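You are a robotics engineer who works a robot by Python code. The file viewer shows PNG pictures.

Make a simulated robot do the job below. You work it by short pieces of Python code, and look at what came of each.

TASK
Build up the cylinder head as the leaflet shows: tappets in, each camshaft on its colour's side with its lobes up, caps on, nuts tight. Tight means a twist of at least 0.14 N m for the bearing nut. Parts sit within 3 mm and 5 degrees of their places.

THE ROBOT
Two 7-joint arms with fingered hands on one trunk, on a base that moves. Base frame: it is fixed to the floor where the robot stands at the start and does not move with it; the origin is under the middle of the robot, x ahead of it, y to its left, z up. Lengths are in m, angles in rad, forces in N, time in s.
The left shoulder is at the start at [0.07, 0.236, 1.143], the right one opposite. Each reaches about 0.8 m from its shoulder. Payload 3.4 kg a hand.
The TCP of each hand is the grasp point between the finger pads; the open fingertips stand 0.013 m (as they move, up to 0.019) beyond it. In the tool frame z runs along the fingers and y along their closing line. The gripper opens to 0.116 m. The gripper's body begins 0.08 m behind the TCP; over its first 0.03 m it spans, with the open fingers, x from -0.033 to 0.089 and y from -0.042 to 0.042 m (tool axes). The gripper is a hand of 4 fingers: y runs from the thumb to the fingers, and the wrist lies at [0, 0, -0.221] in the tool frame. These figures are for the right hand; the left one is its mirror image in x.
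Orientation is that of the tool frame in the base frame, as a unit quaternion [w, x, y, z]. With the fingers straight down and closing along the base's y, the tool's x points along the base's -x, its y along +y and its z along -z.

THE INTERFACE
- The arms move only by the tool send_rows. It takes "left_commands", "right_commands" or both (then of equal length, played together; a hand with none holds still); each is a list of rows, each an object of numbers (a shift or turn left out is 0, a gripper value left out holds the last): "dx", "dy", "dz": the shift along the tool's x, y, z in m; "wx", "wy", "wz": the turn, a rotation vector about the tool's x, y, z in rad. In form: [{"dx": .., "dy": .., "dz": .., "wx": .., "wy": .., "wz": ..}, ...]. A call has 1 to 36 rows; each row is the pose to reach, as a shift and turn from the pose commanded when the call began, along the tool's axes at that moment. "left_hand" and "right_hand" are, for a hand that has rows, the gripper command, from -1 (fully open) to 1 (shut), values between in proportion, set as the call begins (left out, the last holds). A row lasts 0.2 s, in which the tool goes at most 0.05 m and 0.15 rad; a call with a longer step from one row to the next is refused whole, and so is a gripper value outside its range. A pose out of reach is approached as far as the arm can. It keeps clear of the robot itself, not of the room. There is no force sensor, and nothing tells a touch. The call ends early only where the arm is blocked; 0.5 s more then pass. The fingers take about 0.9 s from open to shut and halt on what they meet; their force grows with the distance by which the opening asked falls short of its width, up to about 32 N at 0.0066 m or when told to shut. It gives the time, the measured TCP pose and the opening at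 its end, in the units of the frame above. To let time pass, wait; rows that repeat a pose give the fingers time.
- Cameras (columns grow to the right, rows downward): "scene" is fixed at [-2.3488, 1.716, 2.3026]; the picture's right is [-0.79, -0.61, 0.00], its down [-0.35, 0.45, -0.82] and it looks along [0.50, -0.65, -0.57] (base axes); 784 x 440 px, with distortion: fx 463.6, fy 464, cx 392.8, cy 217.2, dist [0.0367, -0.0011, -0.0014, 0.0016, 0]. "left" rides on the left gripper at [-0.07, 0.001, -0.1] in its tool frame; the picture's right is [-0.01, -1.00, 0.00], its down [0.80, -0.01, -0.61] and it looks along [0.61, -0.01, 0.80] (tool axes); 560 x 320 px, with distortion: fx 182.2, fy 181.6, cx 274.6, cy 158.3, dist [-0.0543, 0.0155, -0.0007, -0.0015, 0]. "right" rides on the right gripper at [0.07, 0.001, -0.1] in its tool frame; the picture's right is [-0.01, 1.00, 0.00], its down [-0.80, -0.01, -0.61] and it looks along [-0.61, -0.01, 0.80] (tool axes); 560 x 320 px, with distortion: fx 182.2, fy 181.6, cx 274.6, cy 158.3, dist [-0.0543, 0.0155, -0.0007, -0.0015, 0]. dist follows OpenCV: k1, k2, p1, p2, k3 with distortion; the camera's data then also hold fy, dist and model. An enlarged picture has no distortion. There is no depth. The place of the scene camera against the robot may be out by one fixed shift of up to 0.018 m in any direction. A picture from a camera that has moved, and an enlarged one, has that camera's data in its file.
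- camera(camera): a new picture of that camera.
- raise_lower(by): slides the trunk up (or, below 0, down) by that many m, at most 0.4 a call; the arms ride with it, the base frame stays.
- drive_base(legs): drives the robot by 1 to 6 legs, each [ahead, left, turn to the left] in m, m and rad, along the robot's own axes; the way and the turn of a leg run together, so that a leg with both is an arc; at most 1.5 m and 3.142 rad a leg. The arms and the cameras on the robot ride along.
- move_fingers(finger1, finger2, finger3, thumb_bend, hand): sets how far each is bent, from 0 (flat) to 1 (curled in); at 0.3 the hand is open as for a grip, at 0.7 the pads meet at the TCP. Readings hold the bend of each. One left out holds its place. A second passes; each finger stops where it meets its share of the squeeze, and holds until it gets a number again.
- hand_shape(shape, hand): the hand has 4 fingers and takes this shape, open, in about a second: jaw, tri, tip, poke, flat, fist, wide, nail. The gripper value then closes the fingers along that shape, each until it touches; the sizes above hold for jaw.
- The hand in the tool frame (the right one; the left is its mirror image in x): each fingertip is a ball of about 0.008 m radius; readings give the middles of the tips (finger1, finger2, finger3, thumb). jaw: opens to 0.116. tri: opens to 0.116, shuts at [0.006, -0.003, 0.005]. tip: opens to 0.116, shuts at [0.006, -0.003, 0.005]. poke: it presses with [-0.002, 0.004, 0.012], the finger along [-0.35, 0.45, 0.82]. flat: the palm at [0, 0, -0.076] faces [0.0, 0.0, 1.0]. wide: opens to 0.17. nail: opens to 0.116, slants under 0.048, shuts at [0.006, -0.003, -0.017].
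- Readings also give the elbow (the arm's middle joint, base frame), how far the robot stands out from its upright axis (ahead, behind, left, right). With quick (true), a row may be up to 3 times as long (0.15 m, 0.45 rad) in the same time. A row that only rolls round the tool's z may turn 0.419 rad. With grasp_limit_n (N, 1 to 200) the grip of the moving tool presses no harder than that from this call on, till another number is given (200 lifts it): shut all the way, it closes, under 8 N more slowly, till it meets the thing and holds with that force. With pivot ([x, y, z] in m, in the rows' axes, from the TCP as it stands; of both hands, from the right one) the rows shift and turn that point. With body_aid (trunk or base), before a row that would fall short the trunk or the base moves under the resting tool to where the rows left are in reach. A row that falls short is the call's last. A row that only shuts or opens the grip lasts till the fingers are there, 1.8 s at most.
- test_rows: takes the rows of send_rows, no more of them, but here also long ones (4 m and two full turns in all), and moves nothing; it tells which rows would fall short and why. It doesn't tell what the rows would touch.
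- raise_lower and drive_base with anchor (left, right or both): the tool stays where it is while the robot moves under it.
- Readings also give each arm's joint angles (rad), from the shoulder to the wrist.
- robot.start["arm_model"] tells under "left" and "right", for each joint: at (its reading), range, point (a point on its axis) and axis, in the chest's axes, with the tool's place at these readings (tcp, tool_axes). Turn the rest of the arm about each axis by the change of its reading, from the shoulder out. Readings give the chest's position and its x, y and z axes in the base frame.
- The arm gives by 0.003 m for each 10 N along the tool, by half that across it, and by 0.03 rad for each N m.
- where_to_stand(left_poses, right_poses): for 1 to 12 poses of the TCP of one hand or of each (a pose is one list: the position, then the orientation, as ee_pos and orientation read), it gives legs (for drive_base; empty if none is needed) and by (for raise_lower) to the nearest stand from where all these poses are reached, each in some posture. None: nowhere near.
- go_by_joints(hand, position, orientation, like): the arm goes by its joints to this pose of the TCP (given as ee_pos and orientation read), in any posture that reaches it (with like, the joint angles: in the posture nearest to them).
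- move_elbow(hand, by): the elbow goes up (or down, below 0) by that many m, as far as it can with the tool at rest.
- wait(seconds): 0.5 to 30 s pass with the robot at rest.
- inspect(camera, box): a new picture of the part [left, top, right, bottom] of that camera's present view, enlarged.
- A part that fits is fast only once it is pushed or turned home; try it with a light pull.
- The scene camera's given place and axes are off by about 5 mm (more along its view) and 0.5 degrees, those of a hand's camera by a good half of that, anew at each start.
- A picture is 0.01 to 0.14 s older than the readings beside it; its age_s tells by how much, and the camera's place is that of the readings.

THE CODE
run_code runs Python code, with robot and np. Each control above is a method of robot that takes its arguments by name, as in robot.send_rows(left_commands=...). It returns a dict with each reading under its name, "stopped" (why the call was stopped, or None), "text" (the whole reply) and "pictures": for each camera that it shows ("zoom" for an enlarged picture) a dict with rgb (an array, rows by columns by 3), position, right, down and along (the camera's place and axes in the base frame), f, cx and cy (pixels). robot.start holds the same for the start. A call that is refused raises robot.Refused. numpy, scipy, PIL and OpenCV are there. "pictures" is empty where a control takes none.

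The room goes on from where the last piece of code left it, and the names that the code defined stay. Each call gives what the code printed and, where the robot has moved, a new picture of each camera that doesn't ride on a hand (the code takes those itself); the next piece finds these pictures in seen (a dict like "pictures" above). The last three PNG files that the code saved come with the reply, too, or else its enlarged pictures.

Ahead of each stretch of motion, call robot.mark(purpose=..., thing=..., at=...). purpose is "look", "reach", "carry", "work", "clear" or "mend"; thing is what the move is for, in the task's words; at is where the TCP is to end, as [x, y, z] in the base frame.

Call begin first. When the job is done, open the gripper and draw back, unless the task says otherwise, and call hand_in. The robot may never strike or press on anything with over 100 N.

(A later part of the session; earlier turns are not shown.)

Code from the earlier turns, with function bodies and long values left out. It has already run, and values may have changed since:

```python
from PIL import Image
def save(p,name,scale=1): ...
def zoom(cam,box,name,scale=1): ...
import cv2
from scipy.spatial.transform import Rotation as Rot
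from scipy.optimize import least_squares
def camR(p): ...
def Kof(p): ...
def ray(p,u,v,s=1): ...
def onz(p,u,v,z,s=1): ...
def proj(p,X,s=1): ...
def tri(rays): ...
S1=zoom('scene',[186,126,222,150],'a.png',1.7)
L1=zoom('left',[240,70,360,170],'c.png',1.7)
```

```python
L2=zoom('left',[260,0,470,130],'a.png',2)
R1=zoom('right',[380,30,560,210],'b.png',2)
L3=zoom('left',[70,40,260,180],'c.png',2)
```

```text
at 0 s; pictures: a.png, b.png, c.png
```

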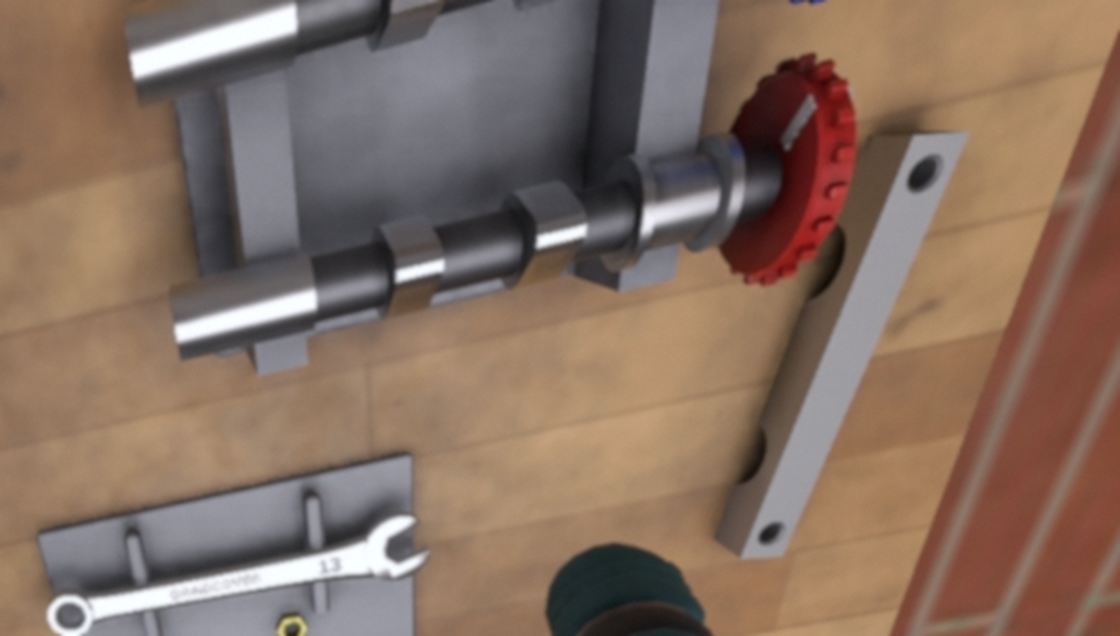

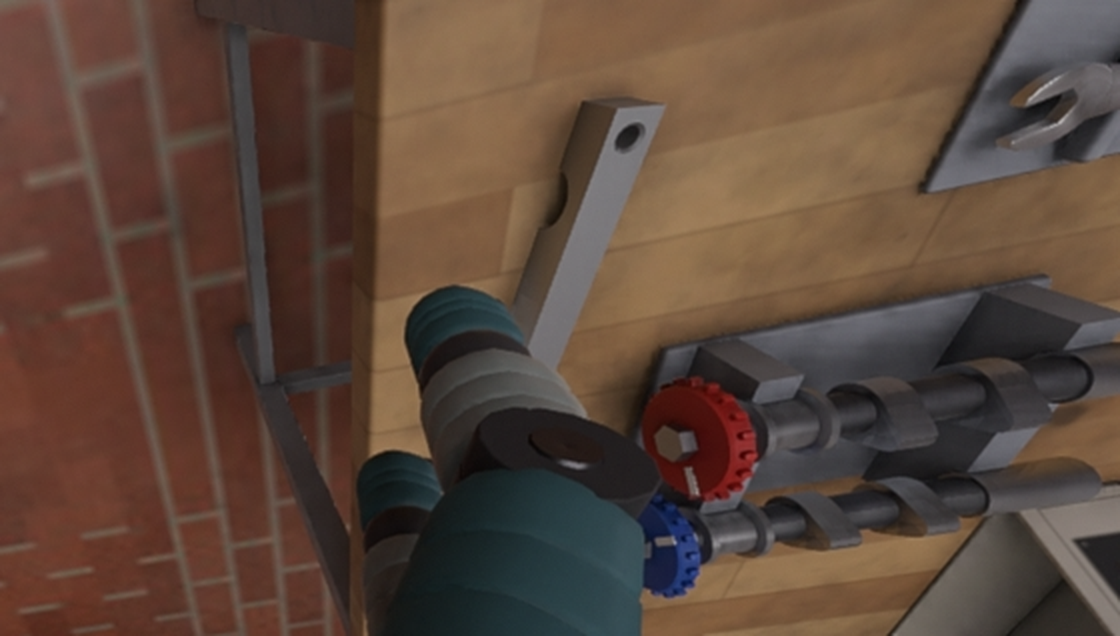

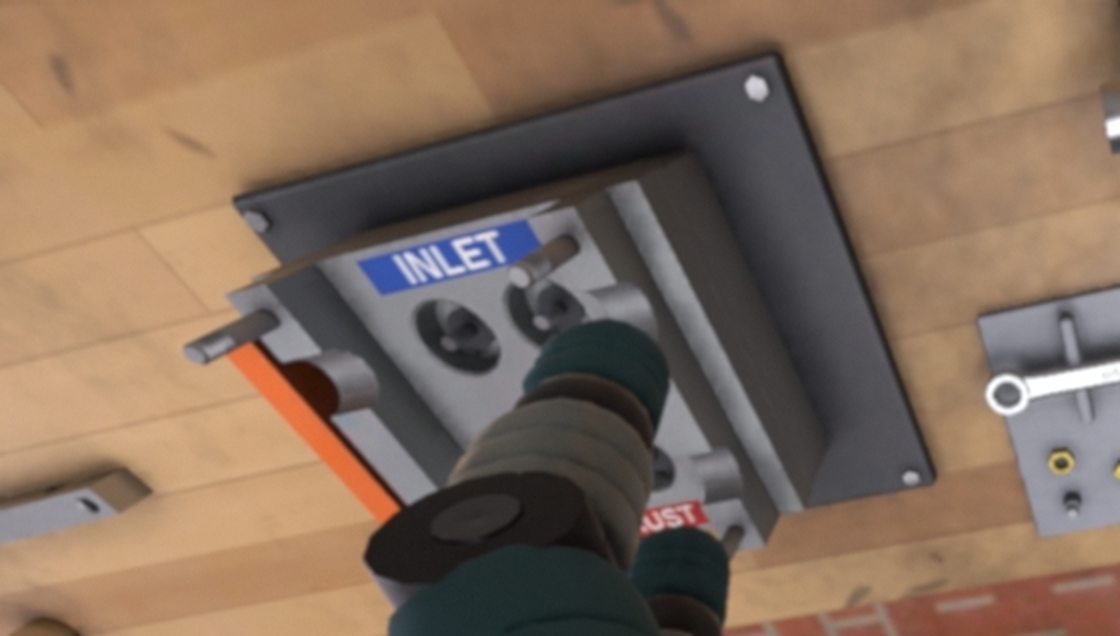

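```python
S2=robot.inspect(camera='scene',box=[160,95,260,150])['pictures']['zoom']
S3=robot.inspect(camera='scene',box=[112,118,172,168])['pictures']['zoom']
S4=robot.inspect(camera='scene',box=[147,120,197,155])['pictures']['zoom']
S5=robot.inspect(camera='scene',box=[80,150,150,205])['pictures']['zoom']
S6=robot.inspect(camera='scene',box=[135,93,175,133])['pictures']['zoom']
S7=robot.inspect(camera='scene',box=[178,106,228,140])['pictures']['zoom']
L0=robot.camera(camera='left')['pictures']['left']; R0=robot.camera(camera='right')['pictures']['right']
for p in (S1,S2,S3,S4,S5,S6,S7): p['cam']='scene'
for p in (L0,L1,L2,L3): p['cam']='left'
for p in (R0,R1): p['cam']='right'
OBS=[]
def ob(name,p,u,v,s=1,sig=None): OBS.append((name,p,(u+.5)/s-.5,(v+.5)/s-.5,sig))
for n,a,b in [('nut1',(829,519),(345,386)),('nut2',(969,473),(426,398)),('nut3',(1022,367),(534,319)),('nut4',(1185,350),(598,370)),('ring',(609,462),(280,304)),('trayNL',(930,630),(321,477)),('trayFL',(507,521),(245,211)),('peg1',(910,513),(360,448)),('peg4',(1243,318),(627,400))]:
    ob(n,S1,*a,1.7); ob(n,L1,*b,1.7)
ob('capR_n',L2,770,533,2);ob('capR_n',R1,628,136,2);ob('capR_n',S2,1012,400,1.7)
ob('trayFR',L1,670,120,1.7);ob('trayFR',R1,924,190,2)
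ob('tipF',L1,676,194,1.7);ob('tipF',R1,1003,142,2);ob('tipF',S1,1029,212,1.7)
ob('tipN',L1,690,233,1.7);ob('tipN',R1,1014,102,2);ob('tipN',S1,1090,213,1.7)
ob('boltNR',L3,911,478,2);ob('boltNR',S1,552,633,1.7)
ob('boltFL',L3,256,222,2);ob('boltFL',S3,768,590,1.7)
ob('studFL',L3,197,352,2);ob('studFL',S4,283,399,1.7)
ob('studFR',L3,521,275,2);ob('studFR',S4,612,232,1.7)
ob('capL_r',L3,89,506,2);ob('capL_r',S5,908,342,1.7)
ob('redL',L0,93,370,2,1.0);ob('redL',S5,749,553,1.7)
ob('redR',R0,871,484,2,1.0);ob('redR',S6,744,431,1.5)
CORR={'scene':np.zeros(6),'left':np.zeros(6),'right':np.zeros(6)}
def corrected(p,c=None):
    c=CORR[p['cam']] if c is None else c
    R=camR(p); q=dict(p); q['position']=np.array(p['position'])+R@c[:3]
    R2=R@Rot.from_rotvec(c[3:]).as_matrix(); q['right'],q['down'],q['along']=R2.T; return q
def bundle(OBS,verbose=True,extra=None,init={}):
    names=sorted({o[0] for o in OBS}); cams=['scene','left','right']
    X0=[]
    for n in names:
        rs=[ray(corrected(o[1]),o[2],o[3]) for o in OBS if o[0]==n]
        X0.append(init[n] if n in init else tri(rs)[0])
    pre=[]
    for n,p,u,v,sig in OBS:
        o,r=ray(p,u,v); R=camR(p); rc=R.T@r
        if sig is None: sa={'scene':0.25/463,'left':0.35/182,'right':0.35/182}[p['cam']]
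        else: sa=sig/{'scene':463,'left':182,'right':182}[p['cam']]
        e1=np.cross(rc,[0,1,0]);e1/=np.linalg.norm(e1);e2=np.cross(rc,e1)
        pre.append((names.index(n),cams.index(p['cam']),o,R,e1,e2,sa))
    pri=np.array([[.012]*3+[.009]*3,[.003]*3+[.005]*3,[.003]*3+[.005]*3])
    def f(x):
        C=x[:18].reshape(3,6);X=x[18:].reshape(-1,3);out=[]
        Rs=[Rot.from_rotvec(c[3:]).as_matrix() for c in C]
        for i,k,o,R,e1,e2,sa in pre:
            c=Rs[k].T@(R.T@(X[i]-o)-C[k,:3]);c/=np.linalg.norm(c)
            out+=[c@e1/sa,c@e2/sa]
        out=np.r_[out,(C/pri).ravel()]
        if extra: out=np.r_[out,extra(dict(zip(names,X)))]
        return out
    s=least_squares(f,np.r_[np.concatenate([CORR[c] for c in cams]),np.ravel(X0)],x_scale=0.001)
    for k,c in enumerate(cams): CORR[c]=s.x[6*k:6*k+6]
    P=dict(zip(names,s.x[18:].reshape(-1,3)))
    cov=np.linalg.pinv(s.jac.T@s.jac); sd=np.sqrt(np.diag(cov))[18:].reshape(-1,3)
    if verbose:
        print(CORR)
        for i,n in enumerate(names):
            print(n,P[n],'sd',np.round(sd[i]*1000,1),[round(float(np.hypot(*s.fun[2*j:2*j+2])),1) for j,o in enumerate(OBS) if o[0]==n])
    return P
P=bundle(OBS)
```

```text
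{'scene': array([ 0.0008,  0.0084,  0.0025, -0.0113, -0.0035, -0.0047]), 'left': array([ 0.    ,  0.001 , -0.0006, -0.0014, -0.0021,  0.0017]), 'right': array([-0.0001,  0.0002,  0.0008,  0.0011, -0.0009, -0.001 ])}
boltFL [0.4801 0.6097 0.8714] sd [3.3 3.7 3.5] [0.1, 0.2]
boltNR [0.3483 0.3348 0.8732] sd [3.  3.2 3.3] [0.1, 0.3]
capL_r [0.3306 0.7868 0.8781] sd [4.  4.1 3.7] [0.2, 0.2]
capR_n [ 0.4446 -0.0243  0.8818] sd [2.5 2.9 3.5] [0.2, 0.2, 0.3]
nut1 [0.3568 0.2537 0.8688] sd [2.9 3.1 3.4] [0.3, 0.1]
nut2 [0.3508 0.2173 0.869 ] sd [2.9 3.1 3.4] [0.2, 0.1]
nut3 [0.3908 0.1742 0.8693] sd [2.8 3.1 3.5] [0.3, 0.1]
nut4 [0.3661 0.1429 0.8696] sd [2.8 3.1 3.5] [0.3, 0.1]
peg1 [0.3287 0.2467 0.8769] sd [3.  3.1 3.3] [0.1, 0.1]
peg4 [0.3557 0.1303 0.8774] sd [2.8 3.1 3.5] [0.2, 0.1]
redL [0.213  0.9146 0.8808] sd [6.2 4.6 4.7] [0.1, 0.1]
redR [0.9169 0.2459 0.8837] sd [6.3 3.8 4.6] [0.6, 0.3]
ring [0.4033 0.2807 0.881 ] sd [2.8 3.1 3.4] [0.2, 0.1]
studFL [0.4692 0.5481 0.9819] sd [3.1 3.5 3.2] [0.0, 0.1]
studFR [0.4963 0.4275 0.9824] sd [2.8 3.2 3.2] [0.0, 0.0]
tipF [0.4488 0.1295 0.8786] sd [2.6 3.  3.2] [0.1, 0.1, 0.3]
tipN [0.4341 0.1209 0.8794] sd [2.6 3.  3.2] [0.5, 0.5, 0.2]
trayFL [0.4341 0.2948 0.8607] sd [2.8 3.1 3.5] [0.2, 0.1]
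trayFR [0.4713 0.1325 0.8628] sd [2.6 3.  3.4] [0.3, 0.3]
trayNL [0.3    0.2648 0.8612] sd [3.  3.2 3.3] [0.1, 0.1]
at 0 s; pictures: 025_zoom.png, 026_zoom.png, 027_zoom.png
```

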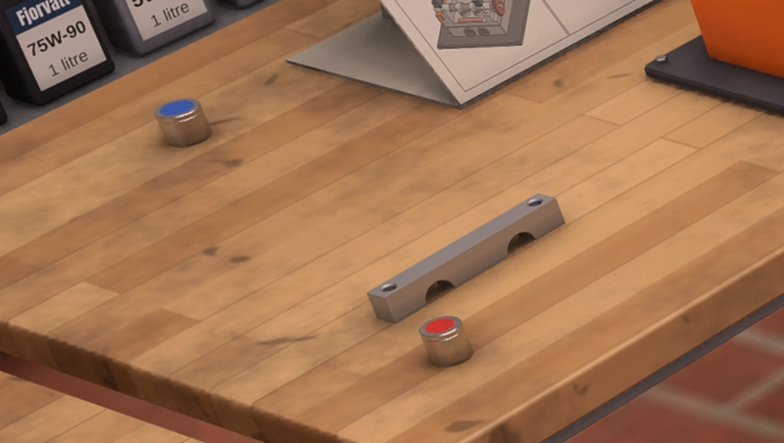

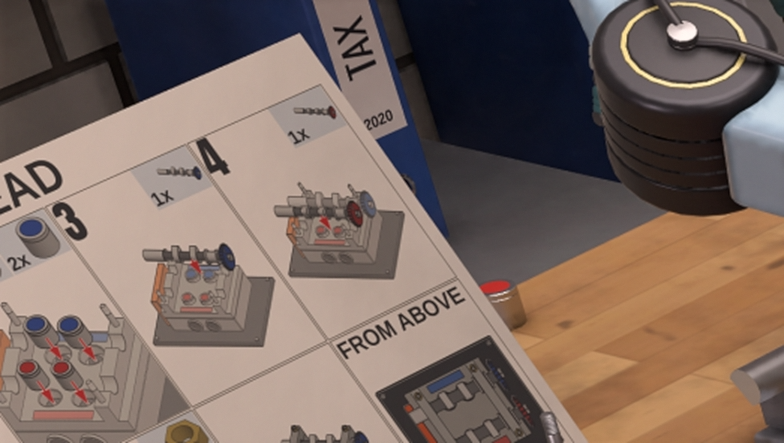

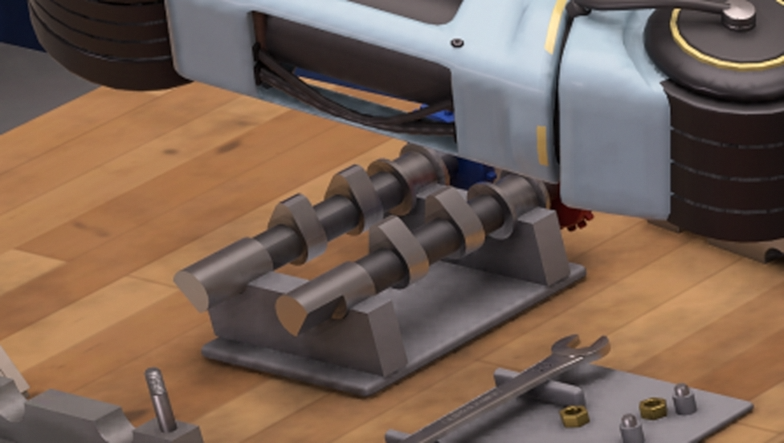

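```python
def ortho(p,z,xr,yr,res,ang=0,org=(0,0)):
    # image up = +x, image left = +y (in a frame turned by ang about org)
    xs=np.arange(xr[1],xr[0],-res); ys=np.arange(yr[1],yr[0],-res)
    Y,X=np.meshgrid(ys,xs); c,s=np.cos(ang),np.sin(ang)
    W=np.stack([org[0]+c*X.ravel()-s*Y.ravel(),org[1]+s*X.ravel()+c*Y.ravel(),np.full(X.size,z)],1)
    q=corrected(p); cc=(W-q['position'])@camR(q)
    x=cc[:,0]/cc[:,2];y=cc[:,1]/cc[:,2]
    if q.get('dist') is not None:
        k1,k2,p1,p2,k3=q['dist'];r2=x*x+y*y;rad=1+k1*r2+k2*r2*r2
        x,y=x*rad+2*p1*x*y+p2*(r2+2*x*x),y*rad+p1*(r2+2*y*y)+2*p2*x*y
    u=q['f']*x+q['cx'];v=q.get('fy',q['f'])*y+q['cy'];u[cc[:,2]<0]=-10
    return cv2.remap(p['rgb'],u.reshape(X.shape).astype('f4'),v.reshape(X.shape).astype('f4'),cv2.INTER_CUBIC)
SW=robot.inspect(camera='scene',box=[30,90,260,220])['pictures']['zoom'];SW['cam']='scene'
im=ortho(SW,0.86,(0,1.2),(-0.3,1.3),0.0013)
for x in np.arange(0,1.21,.1):
    cv2.line(im,(0,int((1.2-x)/.0013)),(im.shape[1],int((1.2-x)/.0013)),(0,255,0),1);cv2.putText(im,'%.1f'%x,(0,int((1.2-x)/.0013)),0,.5,(255,255,0))
for y in np.arange(-.3,1.31,.1):
    cv2.line(im,(int((1.3-y)/.0013),0),(int((1.3-y)/.0013),im.shape[0]),(0,255,0),1);cv2.putText(im,'%.1f'%y,(int((1.3-y)/.0013),15),0,.5,(255,255,0))
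Image.fromarray(im).save('a.png')
cS5=corrected(S5);cS4=corrected(S4)
print('blueL',onz(cS5,302,183,0.882,1.7),'redL',onz(cS5,749,553,.882,1.7),'capL',onz(cS5,908,342,.88,1.7),onz(cS5,661,489,.88,1.7))
print('studs',[onz(cS4,*a,.982,1.7) for a in [(283,399),(612,232),(604,482),(930,311)]])
```

```text
blueL [0.6718 0.887  0.882 ] redL [0.2109 0.9153 0.882 ] capL [0.3278 0.7881 0.88  ] [0.292  0.9124 0.88  ]
studs [array([0.4687, 0.5482, 0.982 ]), array([0.4972, 0.4272, 0.982 ]), array([0.346 , 0.5191, 0.982 ]), array([0.3734, 0.3981, 0.982 ])]
at 0 s; pictures: a.png
```

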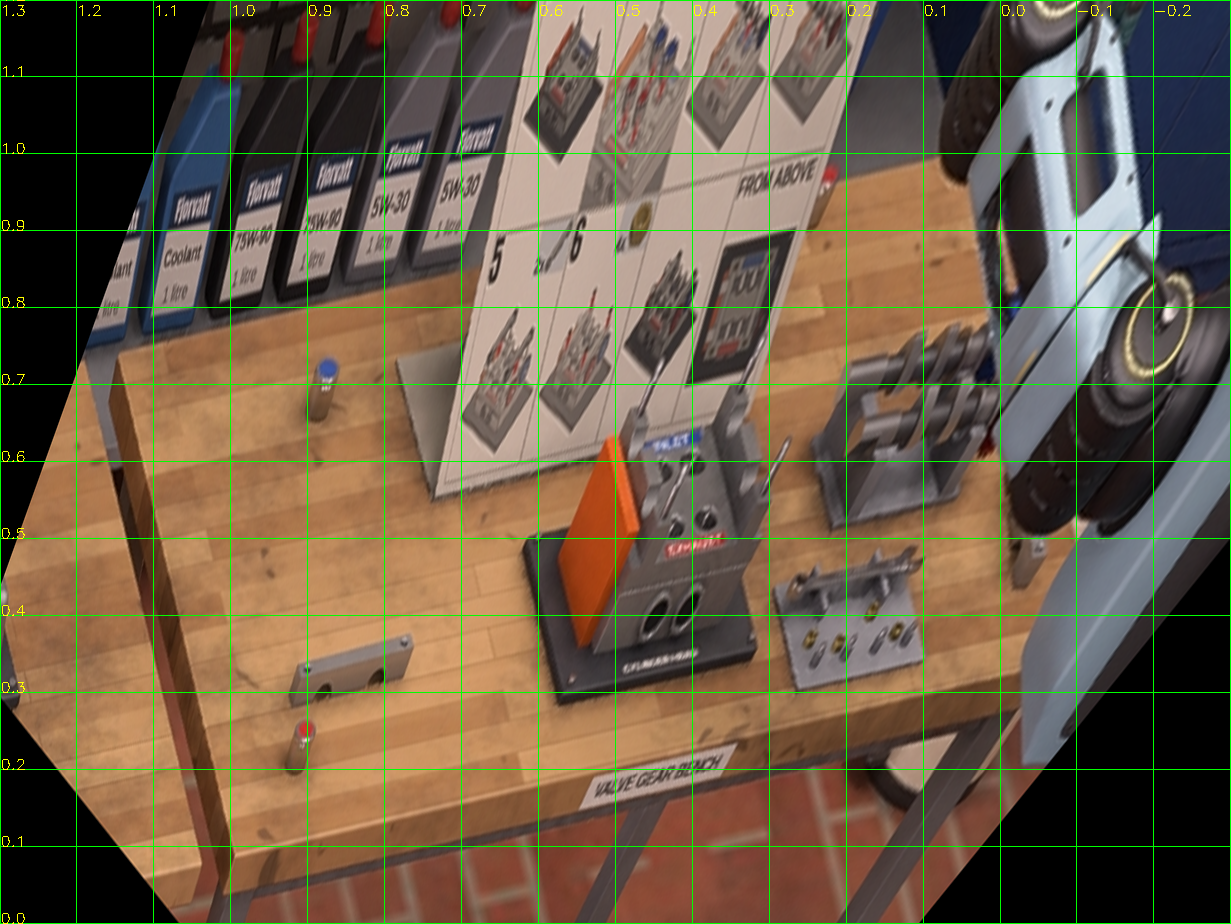

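```python
p=zoom('scene',[195,108,219,124],'a.png',1.5)
p=zoom('right',[400,170,480,260],'b.png',2)
p=zoom('right',[340,130,440,230],'c.png',2)
```

```text
at 0 s; pictures: a.png, b.png, c.png
```

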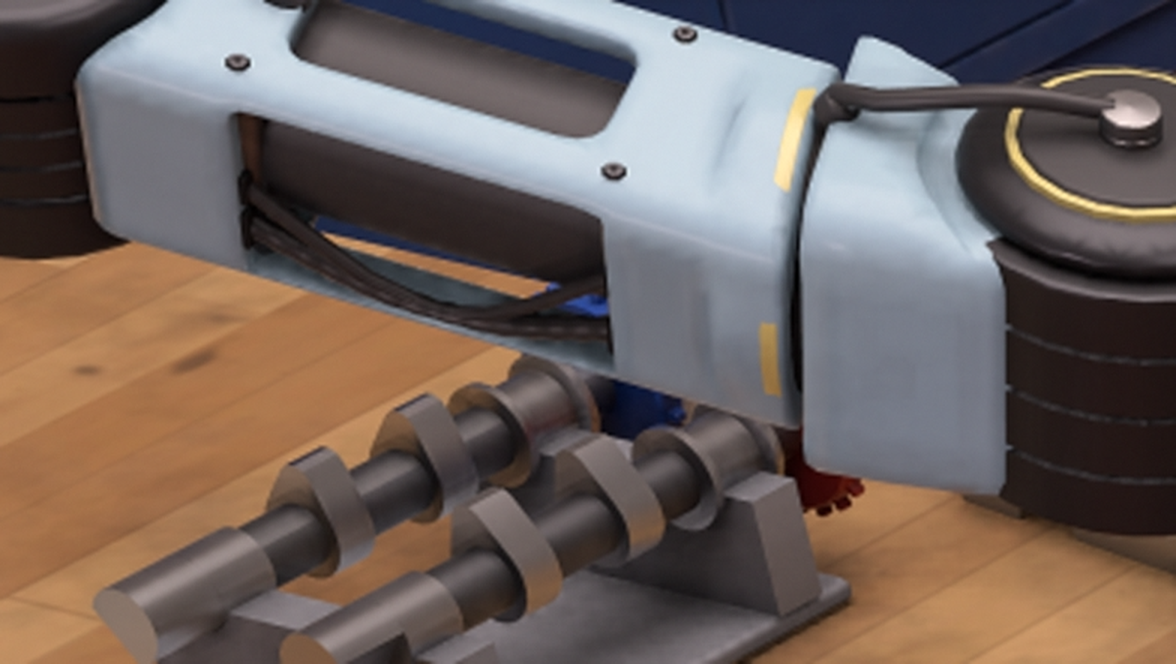

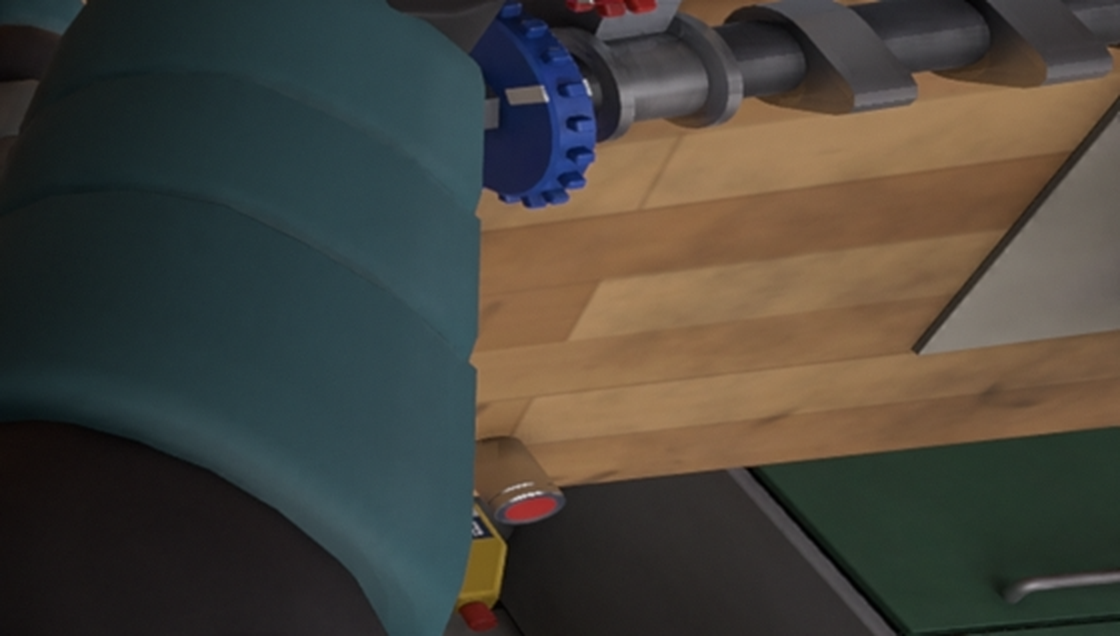

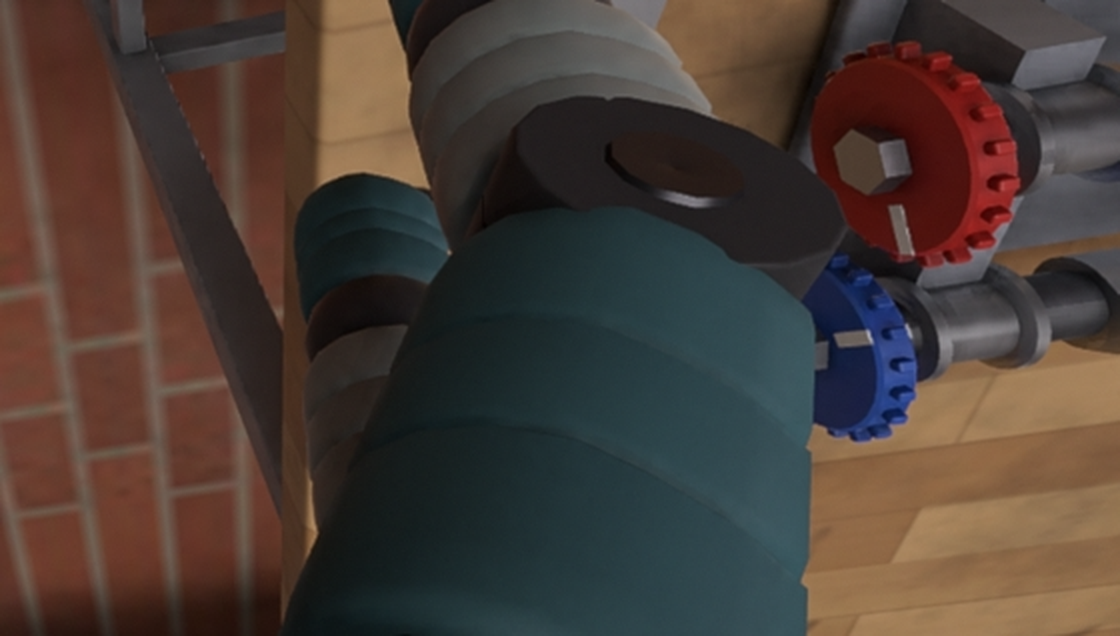

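```python
H1=zoom('scene',[152,130,188,152],'a.png',2);H1['cam']='scene'
H2=zoom('scene',[148,138,196,170],'b.png',2);H2['cam']='scene'
def zon(p,u,v,xy,s=1):
    o,r=ray(corrected(p),u,v,s); t=(np.array(xy[:2])-o[:2])@r[:2]/(r[:2]@r[:2]); return o+t*r
st=[onz(cS4,*a,.982,1.7) for a in [(283,399),(612,232),(604,482),(930,311)]]
for s_,b in zip(st,[(311,497),(637,329),(633,583),(955,408)]): print(zon(S4,*b,s_,1.7))
HC=np.mean(st,0)[:2]; va=(st[0]+st[1]-st[2]-st[3])[:2]/2; vb=(st[0]-st[1]+st[2]-st[3])[:2]/2
print(HC,np.linalg.norm(va),np.linalg.norm(vb),np.degrees(np.arctan2(va[1],va[0])),np.degrees(np.arctan2(vb[1],vb[0]))-90)
HA=np.radians(13.25)
def toH(X): 
    d=np.array(X)[:2]-HC; c,s=np.cos(HA),np.sin(HA); return np.array([c*d[0]+s*d[1],-s*d[0]+c*d[1],X[2]])
def fromH(a,b,z): c,s=np.cos(HA),np.sin(HA); return np.array([HC[0]+c*a-s*b,HC[1]+s*a+c*b,z])
for z in (.925,.93,.935): print(z,[toH(onz(cS4,*a,z,1.7)) for a in [(627,474),(804,521),(522,527),(697,579)]])
print(toH(tri([ray(cS4,627,474,1.7),ray(corrected(L3),545,311,2)])[0]),toH(tri([ray(cS4,522,527,1.7),ray(corrected(L3),458,335,2)])[0]))
```

```text
[0.4691 0.5492 0.9506]
[0.4976 0.4283 0.9503]
[0.3462 0.5196 0.9498]
[0.3737 0.3987 0.9504]
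[0.4213 0.4732] 0.12663294013120688 0.12419585991685961 13.280884574478195 13.007287777178803
0.925 [array([ 0.0372, -0.0224,  0.925 ]), array([-0.0345, -0.0218,  0.925 ]), array([0.0386, 0.0168, 0.925 ]), array([-0.0343,  0.0196,  0.925 ])]
0.93 [array([ 0.0282, -0.0156,  0.93  ]), array([-0.0431, -0.015 ,  0.93  ]), array([0.0296, 0.0234, 0.93  ]), array([-0.043 ,  0.0263,  0.93  ])]
0.935 [array([ 0.0193, -0.0087,  0.935 ]), array([-0.0518, -0.0082,  0.935 ]), array([0.0207, 0.0301, 0.935 ]), array([-0.0517,  0.033 ,  0.935 ])]
[ 0.0365 -0.021   0.9259] [0.0359 0.0193 0.9268]
at 0 s; pictures: a.png, b.png
```

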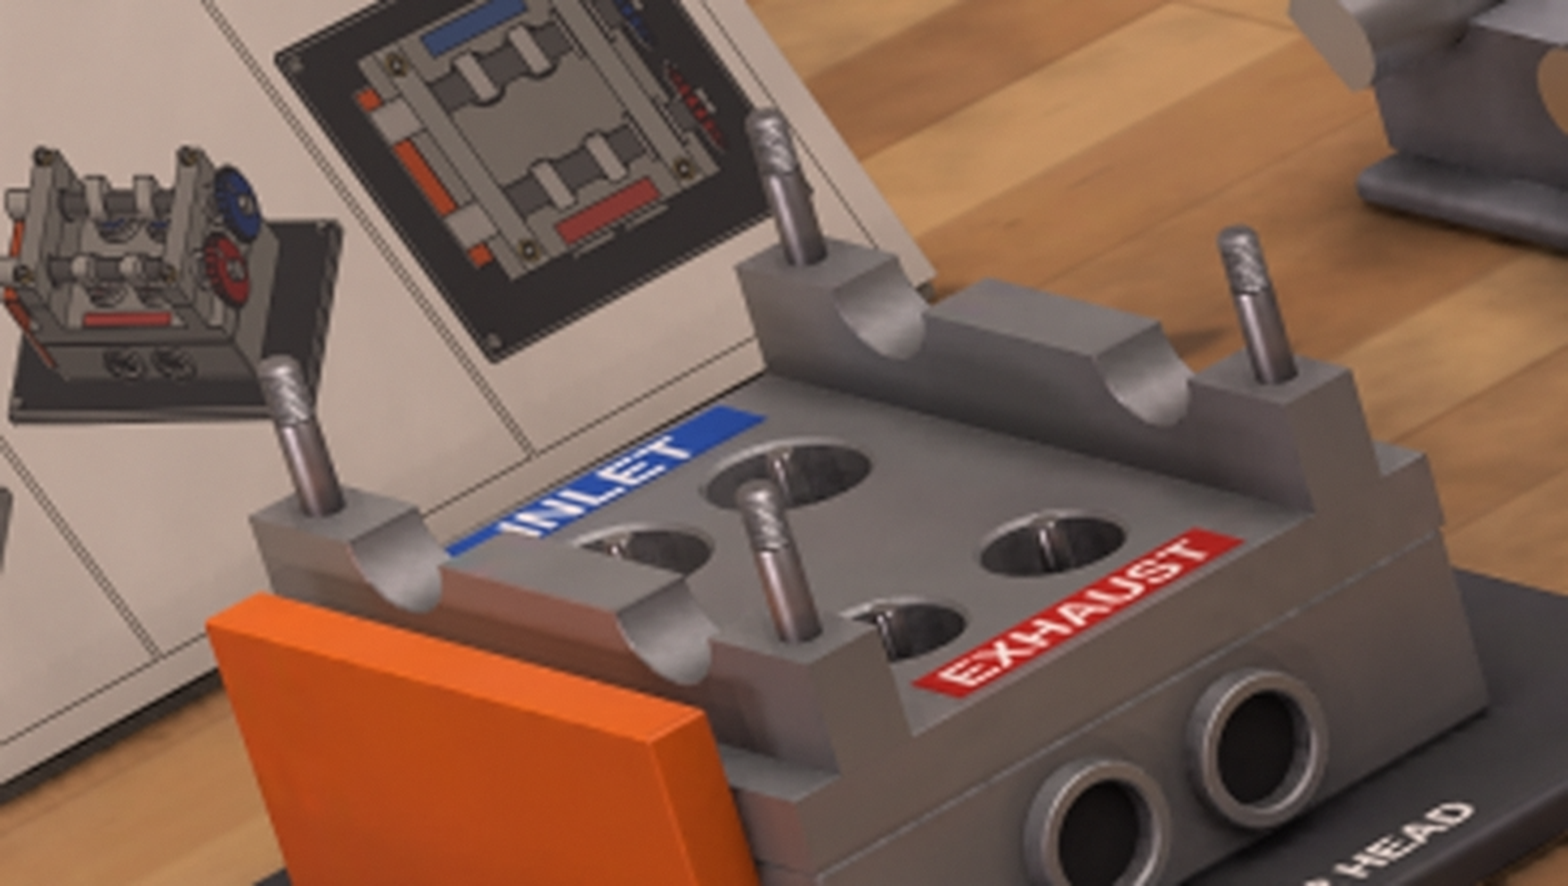

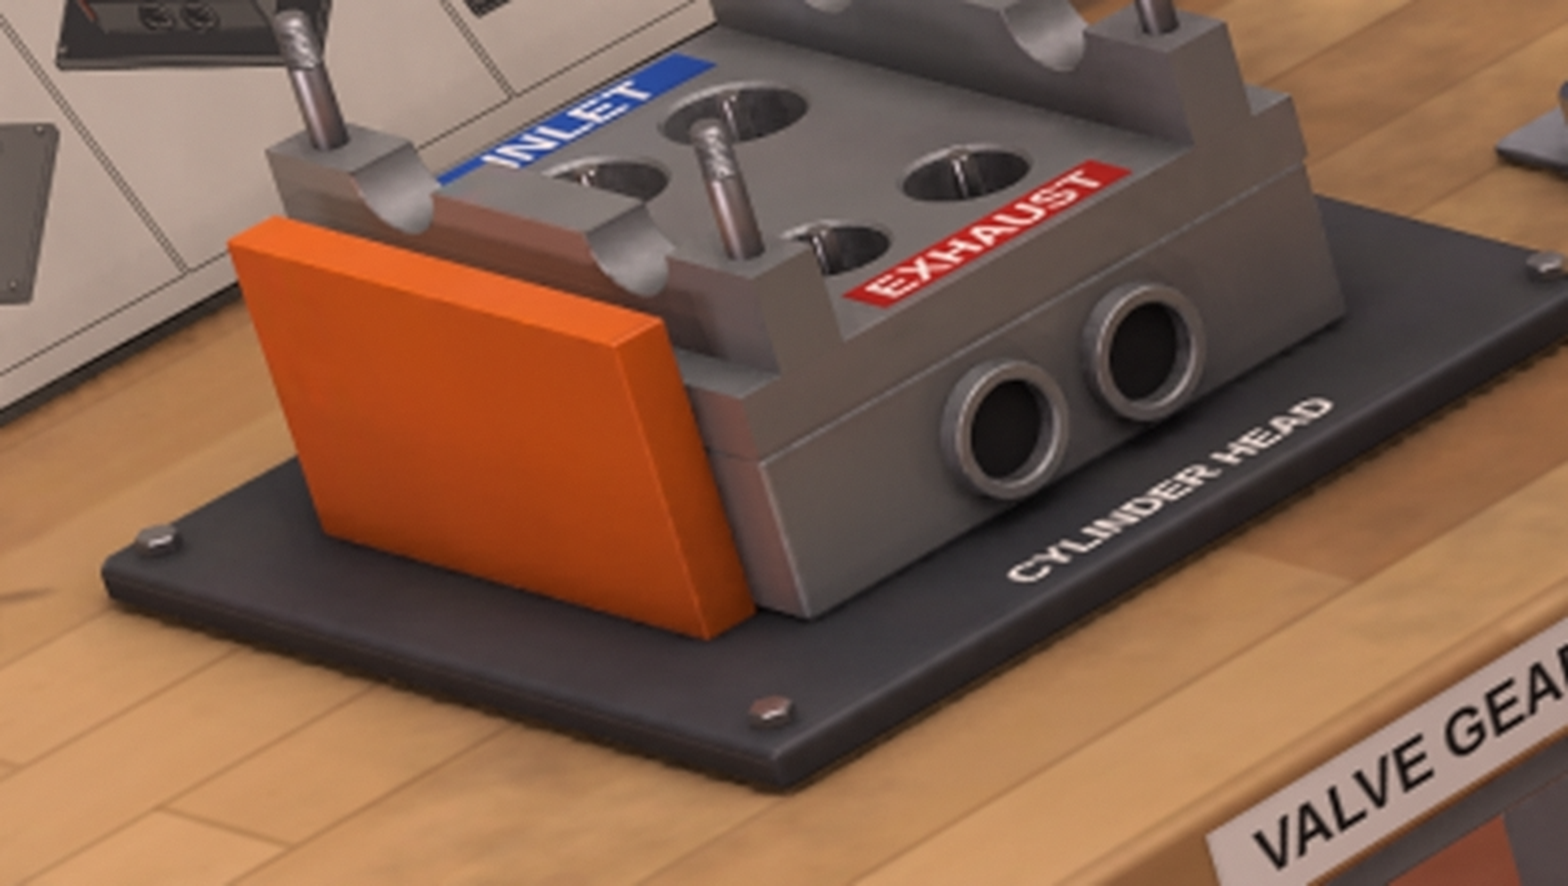

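```python
def overlay(p,curves,name,s=2,corr=True,crop=None):
    q=corrected(p) if corr else p
    im=np.array(Image.fromarray(p['rgb']).resize((int(p['rgb'].shape[1]*s),int(p['rgb'].shape[0]*s)),Image.LANCZOS))
    for c in curves:
        col=(0,255,0)
        if isinstance(c,tuple): c,col=c
        c=np.atleast_2d(c); 
        if ((c-q['position'])@np.array(q['along'])).min()<0.01: continue
        uv=proj(q,c,s)
        if len(uv)==1: cv2.drawMarker(im,tuple(int(round(a)) for a in uv[0]),col,cv2.MARKER_CROSS,12,1)
        else: cv2.polylines(im,[np.round(uv*16).astype(np.int32)],False,col,1,cv2.LINE_AA,4)
    if crop: im=im[crop[1]:crop[3],crop[0]:crop[2]]
    Image.fromarray(im).save(name)
def circ(c,r,n=(0,0,1),N=48):
    n=np.array(n,float);n/=np.linalg.norm(n);e=np.cross(n,[1,0,0] if abs(n[0])<.8 else [0,1,0]);e/=np.linalg.norm(e);f=np.cross(n,e)
    t=np.linspace(0,2*np.pi,N+1)[:,None];return np.array(c)+r*(np.cos(t)*e+np.sin(t)*f)
def rectH(a0,a1,b0,b1,z): return np.array([fromH(a,b,z) for a,b in [(a0,b0),(a1,b0),(a1,b1),(a0,b1),(a0,b0)]])
cH1=corrected(H1)
for n,uv in dict(wallR_no=(1349,367),wallR_ni=(1281,403),wallR_fi=(736,266),wallL_ni=(875,628),wallL_no=(808,665),wallL_fo=(251,516),sad1=(1191,380),sad2=(1093,357),sad3=(927,315),sad4=(832,290)).items(): print(n,toH(onz(cH1,*uv,.9502,2)))
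print('stem',zon(H1,775,455,fromH(.036,-.0205,0),2),zon(H1,1045,523,fromH(-.036,-.0205,0),2))
for z in (.94,.943,.946): print('orange',[toH(onz(cH1,*uv,z,2)) for uv in [(208,625),(260,593),(652,743),(705,710)]])
cv=[circ(fromH(a,b,.926),r) for a,r in [(.036,.0155),(-.036,.0135)] for b in (.0205,-.0205)]
overlay(H1,cv,'a.png')
T1=zoom('scene',[84,158,108,174],'b.png',1.5);T1['cam']='scene'
T2=zoom('scene',[108,170,142,200],'c.png',1.5);T2['cam']='scene'
```

```text
wallR_no [-0.073  -0.0718  0.9502]
wallR_ni [-0.0726 -0.0537  0.9502]
wallR_fi [ 0.0749 -0.0534  0.9502]
wallL_ni [-0.074   0.054   0.9502]
wallL_no [-0.0742  0.0712  0.9502]
wallL_fo [0.075  0.0707 0.9502]
sad1 [-0.0485 -0.0538  0.9502]
sad2 [-0.0227 -0.0532  0.9502]
sad3 [ 0.0223 -0.0532  0.9502]
sad4 [ 0.0486 -0.0535  0.9502]
stem [0.4613 0.4622 0.9308] [0.3909 0.4449 0.9308]
orange [array([0.0638, 0.0953, 0.94  ]), array([0.0655, 0.0809, 0.94  ]), array([-0.0542,  0.0949,  0.94  ]), array([-0.0528,  0.0804,  0.94  ])]
orange [array([0.0583, 0.0992, 0.943 ]), array([0.06  , 0.0848, 0.943 ]), array([-0.0594,  0.0988,  0.943 ]), array([-0.0581,  0.0843,  0.943 ])]
orange [array([0.0529, 0.1031, 0.946 ]), array([0.0545, 0.0888, 0.946 ]), array([-0.0646,  0.1027,  0.946 ]), array([-0.0633,  0.0882,  0.946 ])]
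at 0 s; pictures: a.png, b.png, c.png
```

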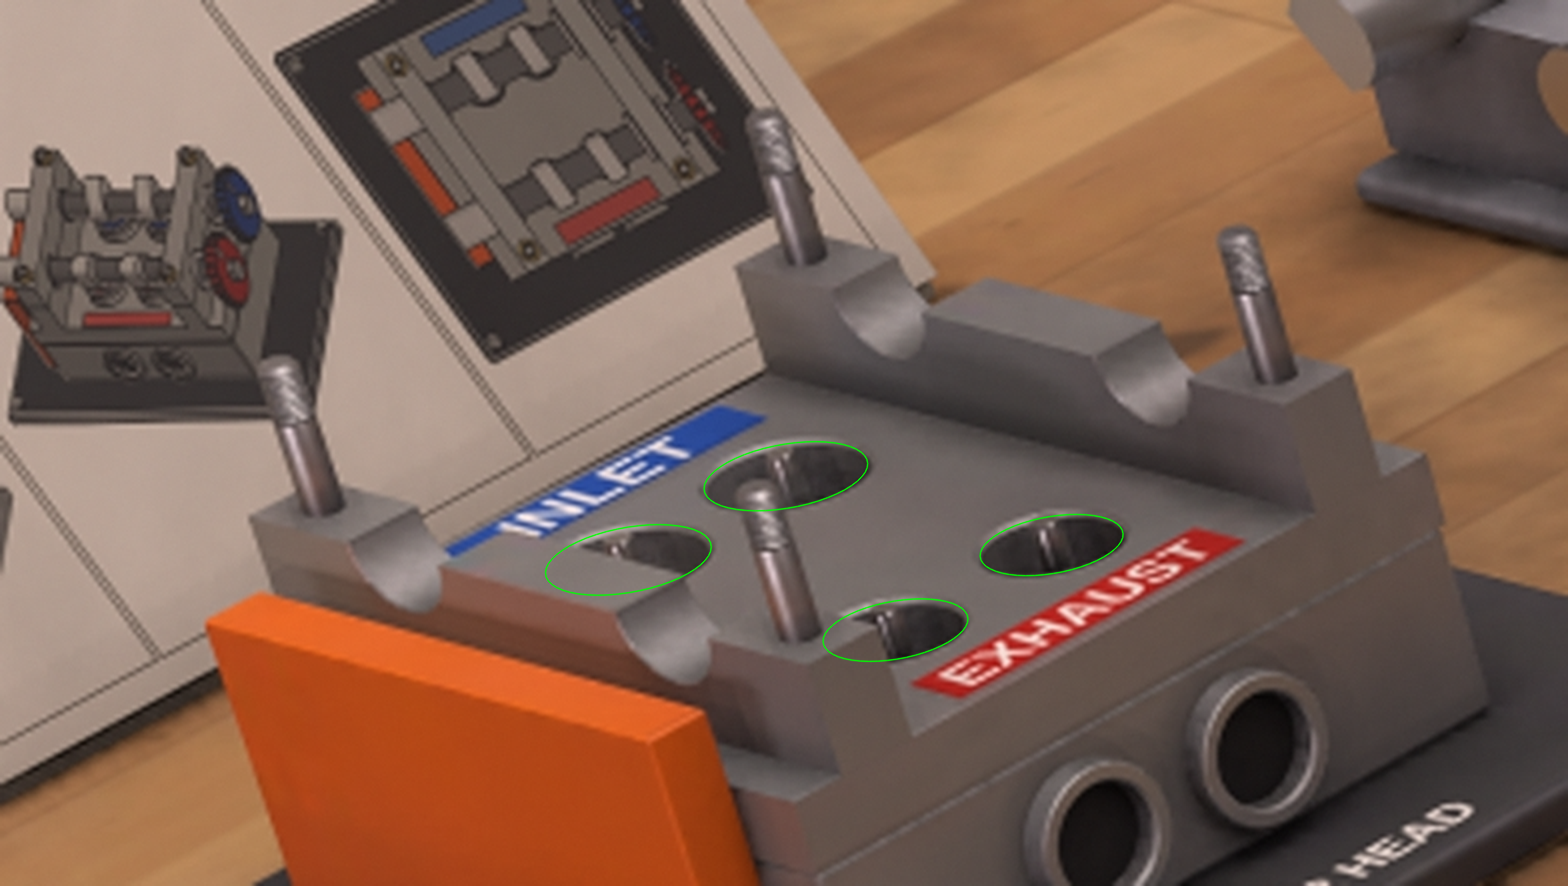

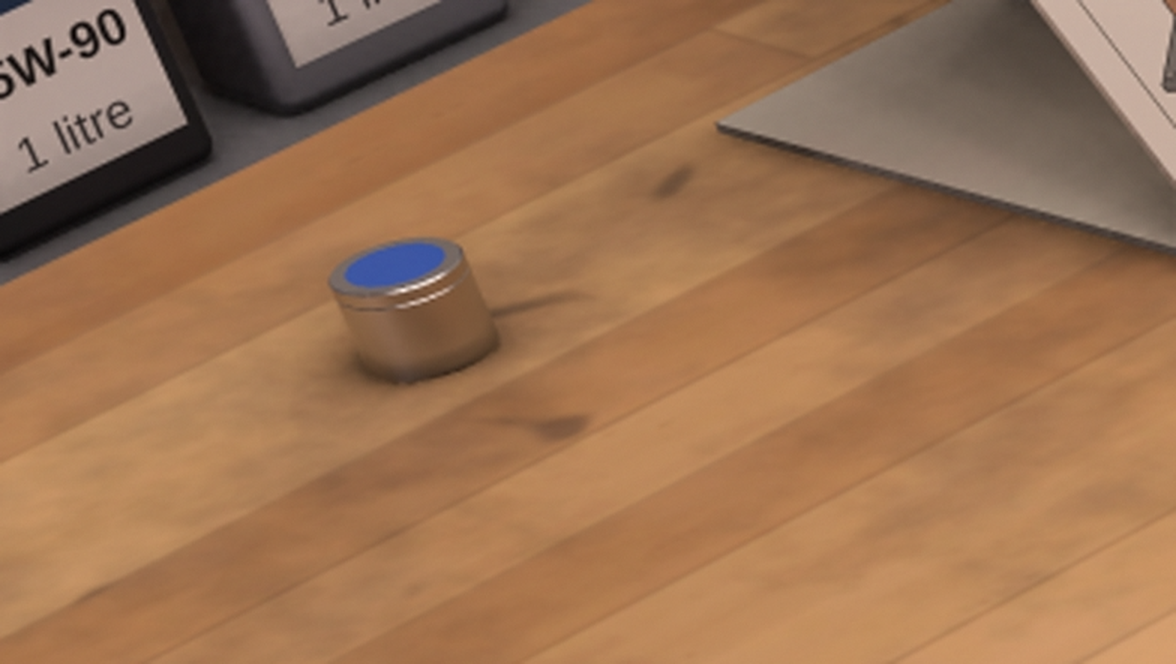

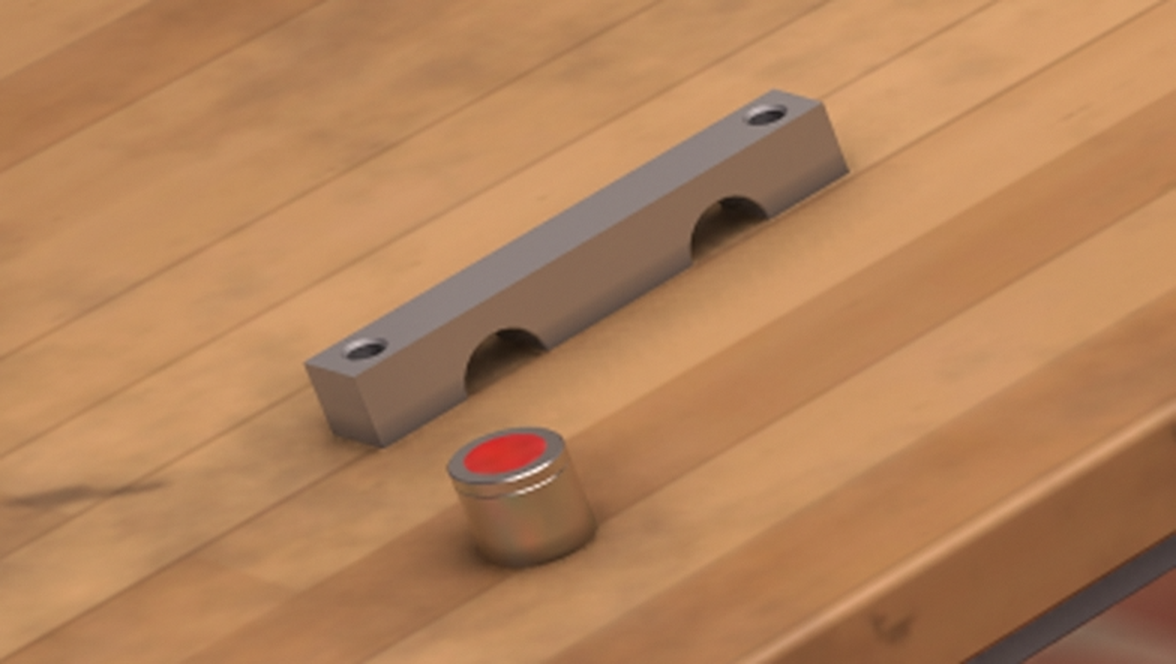

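```python
cT1=corrected(T1);cT2=corrected(T2)
ZT=0.859
def fitcirc(p,pts,z,s):
    X=np.array([onz(corrected(p),u,v,z,s)[:2] for u,v in pts]);A=np.c_[2*X,np.ones(len(X))];c=np.linalg.lstsq(A,(X**2).sum(1),rcond=None)[0];return c[:2],np.sqrt(c[2]+c[:2]@c[:2])
for zt in (.881,.883,.885):
    cb=onz(cT1,396,265,zt,1.5);cr=onz(cT2,505,454,zt,1.5)
    print(zt,cb,cr,[np.linalg.norm(onz(cT1,*a,zt,1.5)-cb) for a in [(329,283),(463,250)]],[np.linalg.norm(onz(cT2,*a,zt,1.5)-cr) for a in [(447,471),(565,440)]])
    print('  bottoms',np.linalg.norm((onz(cT1,420,379,ZT,1.5)-cb)[:2]),np.linalg.norm((onz(cT2,535,566,ZT,1.5)-cr)[:2]))
c1=onz(cT2,381,447,ZT,1.5);print('cap',c1,zon(T2,355,377,c1,1.5));c2=onz(cT2,849,171,ZT,1.5);print(c2,zon(T2,823,101,c2,1.5),np.linalg.norm(c1-c2))
zc=zon(T2,355,377,c1,1.5)[2]
h1=onz(cT2,365,349,zc,1.5);h2=onz(cT2,765,115,zc,1.5);print(h1,h2,np.linalg.norm(h1-h2),np.linalg.norm(onz(cT2,305,365,zc,1.5)-onz(cT2,355,377,zc,1.5)))
def Rdown(yaw,tilt=0):
    # fingers down; tool y = base y turned by yaw; tilt>0 leans the fingers toward yaw direction (about tool y)
    R=np.array([[-1,0,0],[0,1,0],[0,0,-1.]]).T
    return Rot.from_euler('z',yaw).as_matrix()@Rot.from_euler('y',-tilt).as_matrix()@R
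def quat(R):
    q=Rot.from_matrix(R).as_quat(); return [float(q[3]),float(q[0]),float(q[1]),float(q[2])]
def Rq(q): return Rot.from_quat([q[1],q[2],q[3],q[0]]).as_matrix()
def pose(X,R): return [float(a) for a in X]+quat(R)
redR=np.array([.917,.246,.878])
for t in (0,.5,.8):
  for h in ('left','right'):
    r=robot.where_to_stand(**{h+'_poses':[pose(redR,Rdown(HA,t))]}); print(h,t,r['text'])
```

```text
0.881 [0.6737 0.8868 0.881 ] [0.2121 0.9157 0.881 ] [np.float64(0.015503324134489955), np.float64(0.01537245611051291)] [np.float64(0.013499282101670973), np.float64(0.013788355095428917)]
  bottoms 0.02231920115029617 0.02006754758665516
0.883 [0.6694 0.888  0.883 ] [0.2085 0.9168 0.883 ] [np.float64(0.01548138462955584), np.float64(0.015350701803258565)] [np.float64(0.013480178613689383), np.float64(0.013768842526251802)]
  bottoms 0.018031279792209857 0.016321469021449105
0.885 [0.6651 0.8892 0.885 ] [0.2048 0.9179 0.885 ] [np.float64(0.015459445124621727), np.float64(0.015328947496004063)] [np.float64(0.01346107512570779), np.float64(0.013749329957074688)]
  bottoms 0.013839044376068935 0.012608175108269979
cap [0.2803 0.9213 0.859 ] [0.2801 0.9208 0.88  ]
[0.319  0.7763 0.859 ] [0.319  0.7764 0.8807] 0.1500342960776413
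[0.2916 0.9126 0.88  ] [0.3254 0.7892 0.88  ] 0.127920713705242 0.01661854223003783
left 0 legs: [[0.75, -0.3, 0.0]]
by: 0.0
right 0 legs: [[0.225, 0.3, 0.0], [0.0, 0.0, 0.524]]
by: 0.0
left 0.5 legs: [[0.15, 0.15, 0.0], [0.0, 0.0, -1.047]]
by: 0.0
right 0.5 legs: [[0.225, 0.225, 0.0], [0.0, 0.0, 0.524]]
by: 0.0
left 0.8 legs: [[0.15, 0.15, 0.0], [0.0, 0.0, -0.524]]
by: 0.0
right 0.8 legs: [[0.225, 0.225, 0.0], [0.0, 0.0, 0.262]]
by: 0.0
at 0 s; pictures: scene
```

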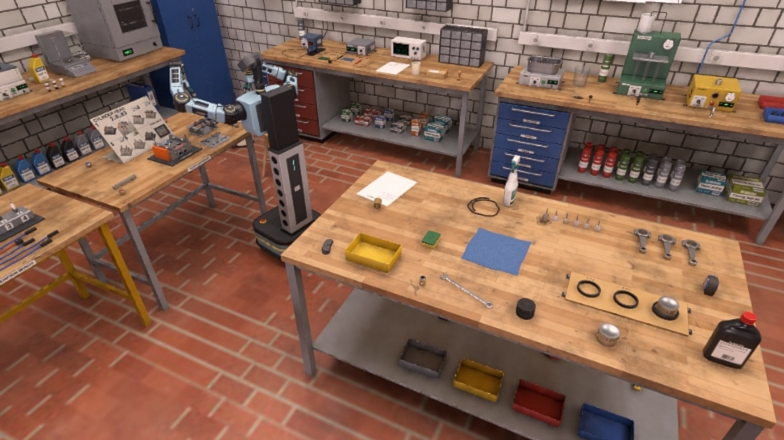

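```python
B1=zoom('scene',[170,130,350,280],'a.png',1.7);B1['cam']='scene'
B2=zoom('scene',[150,40,330,160],'b.png',1.7);B2['cam']='scene'
B3=zoom('scene',[40,160,280,340],'c.png',1.7);B3['cam']='scene'
```

```text
at 0 s; pictures: a.png, b.png, c.png
```

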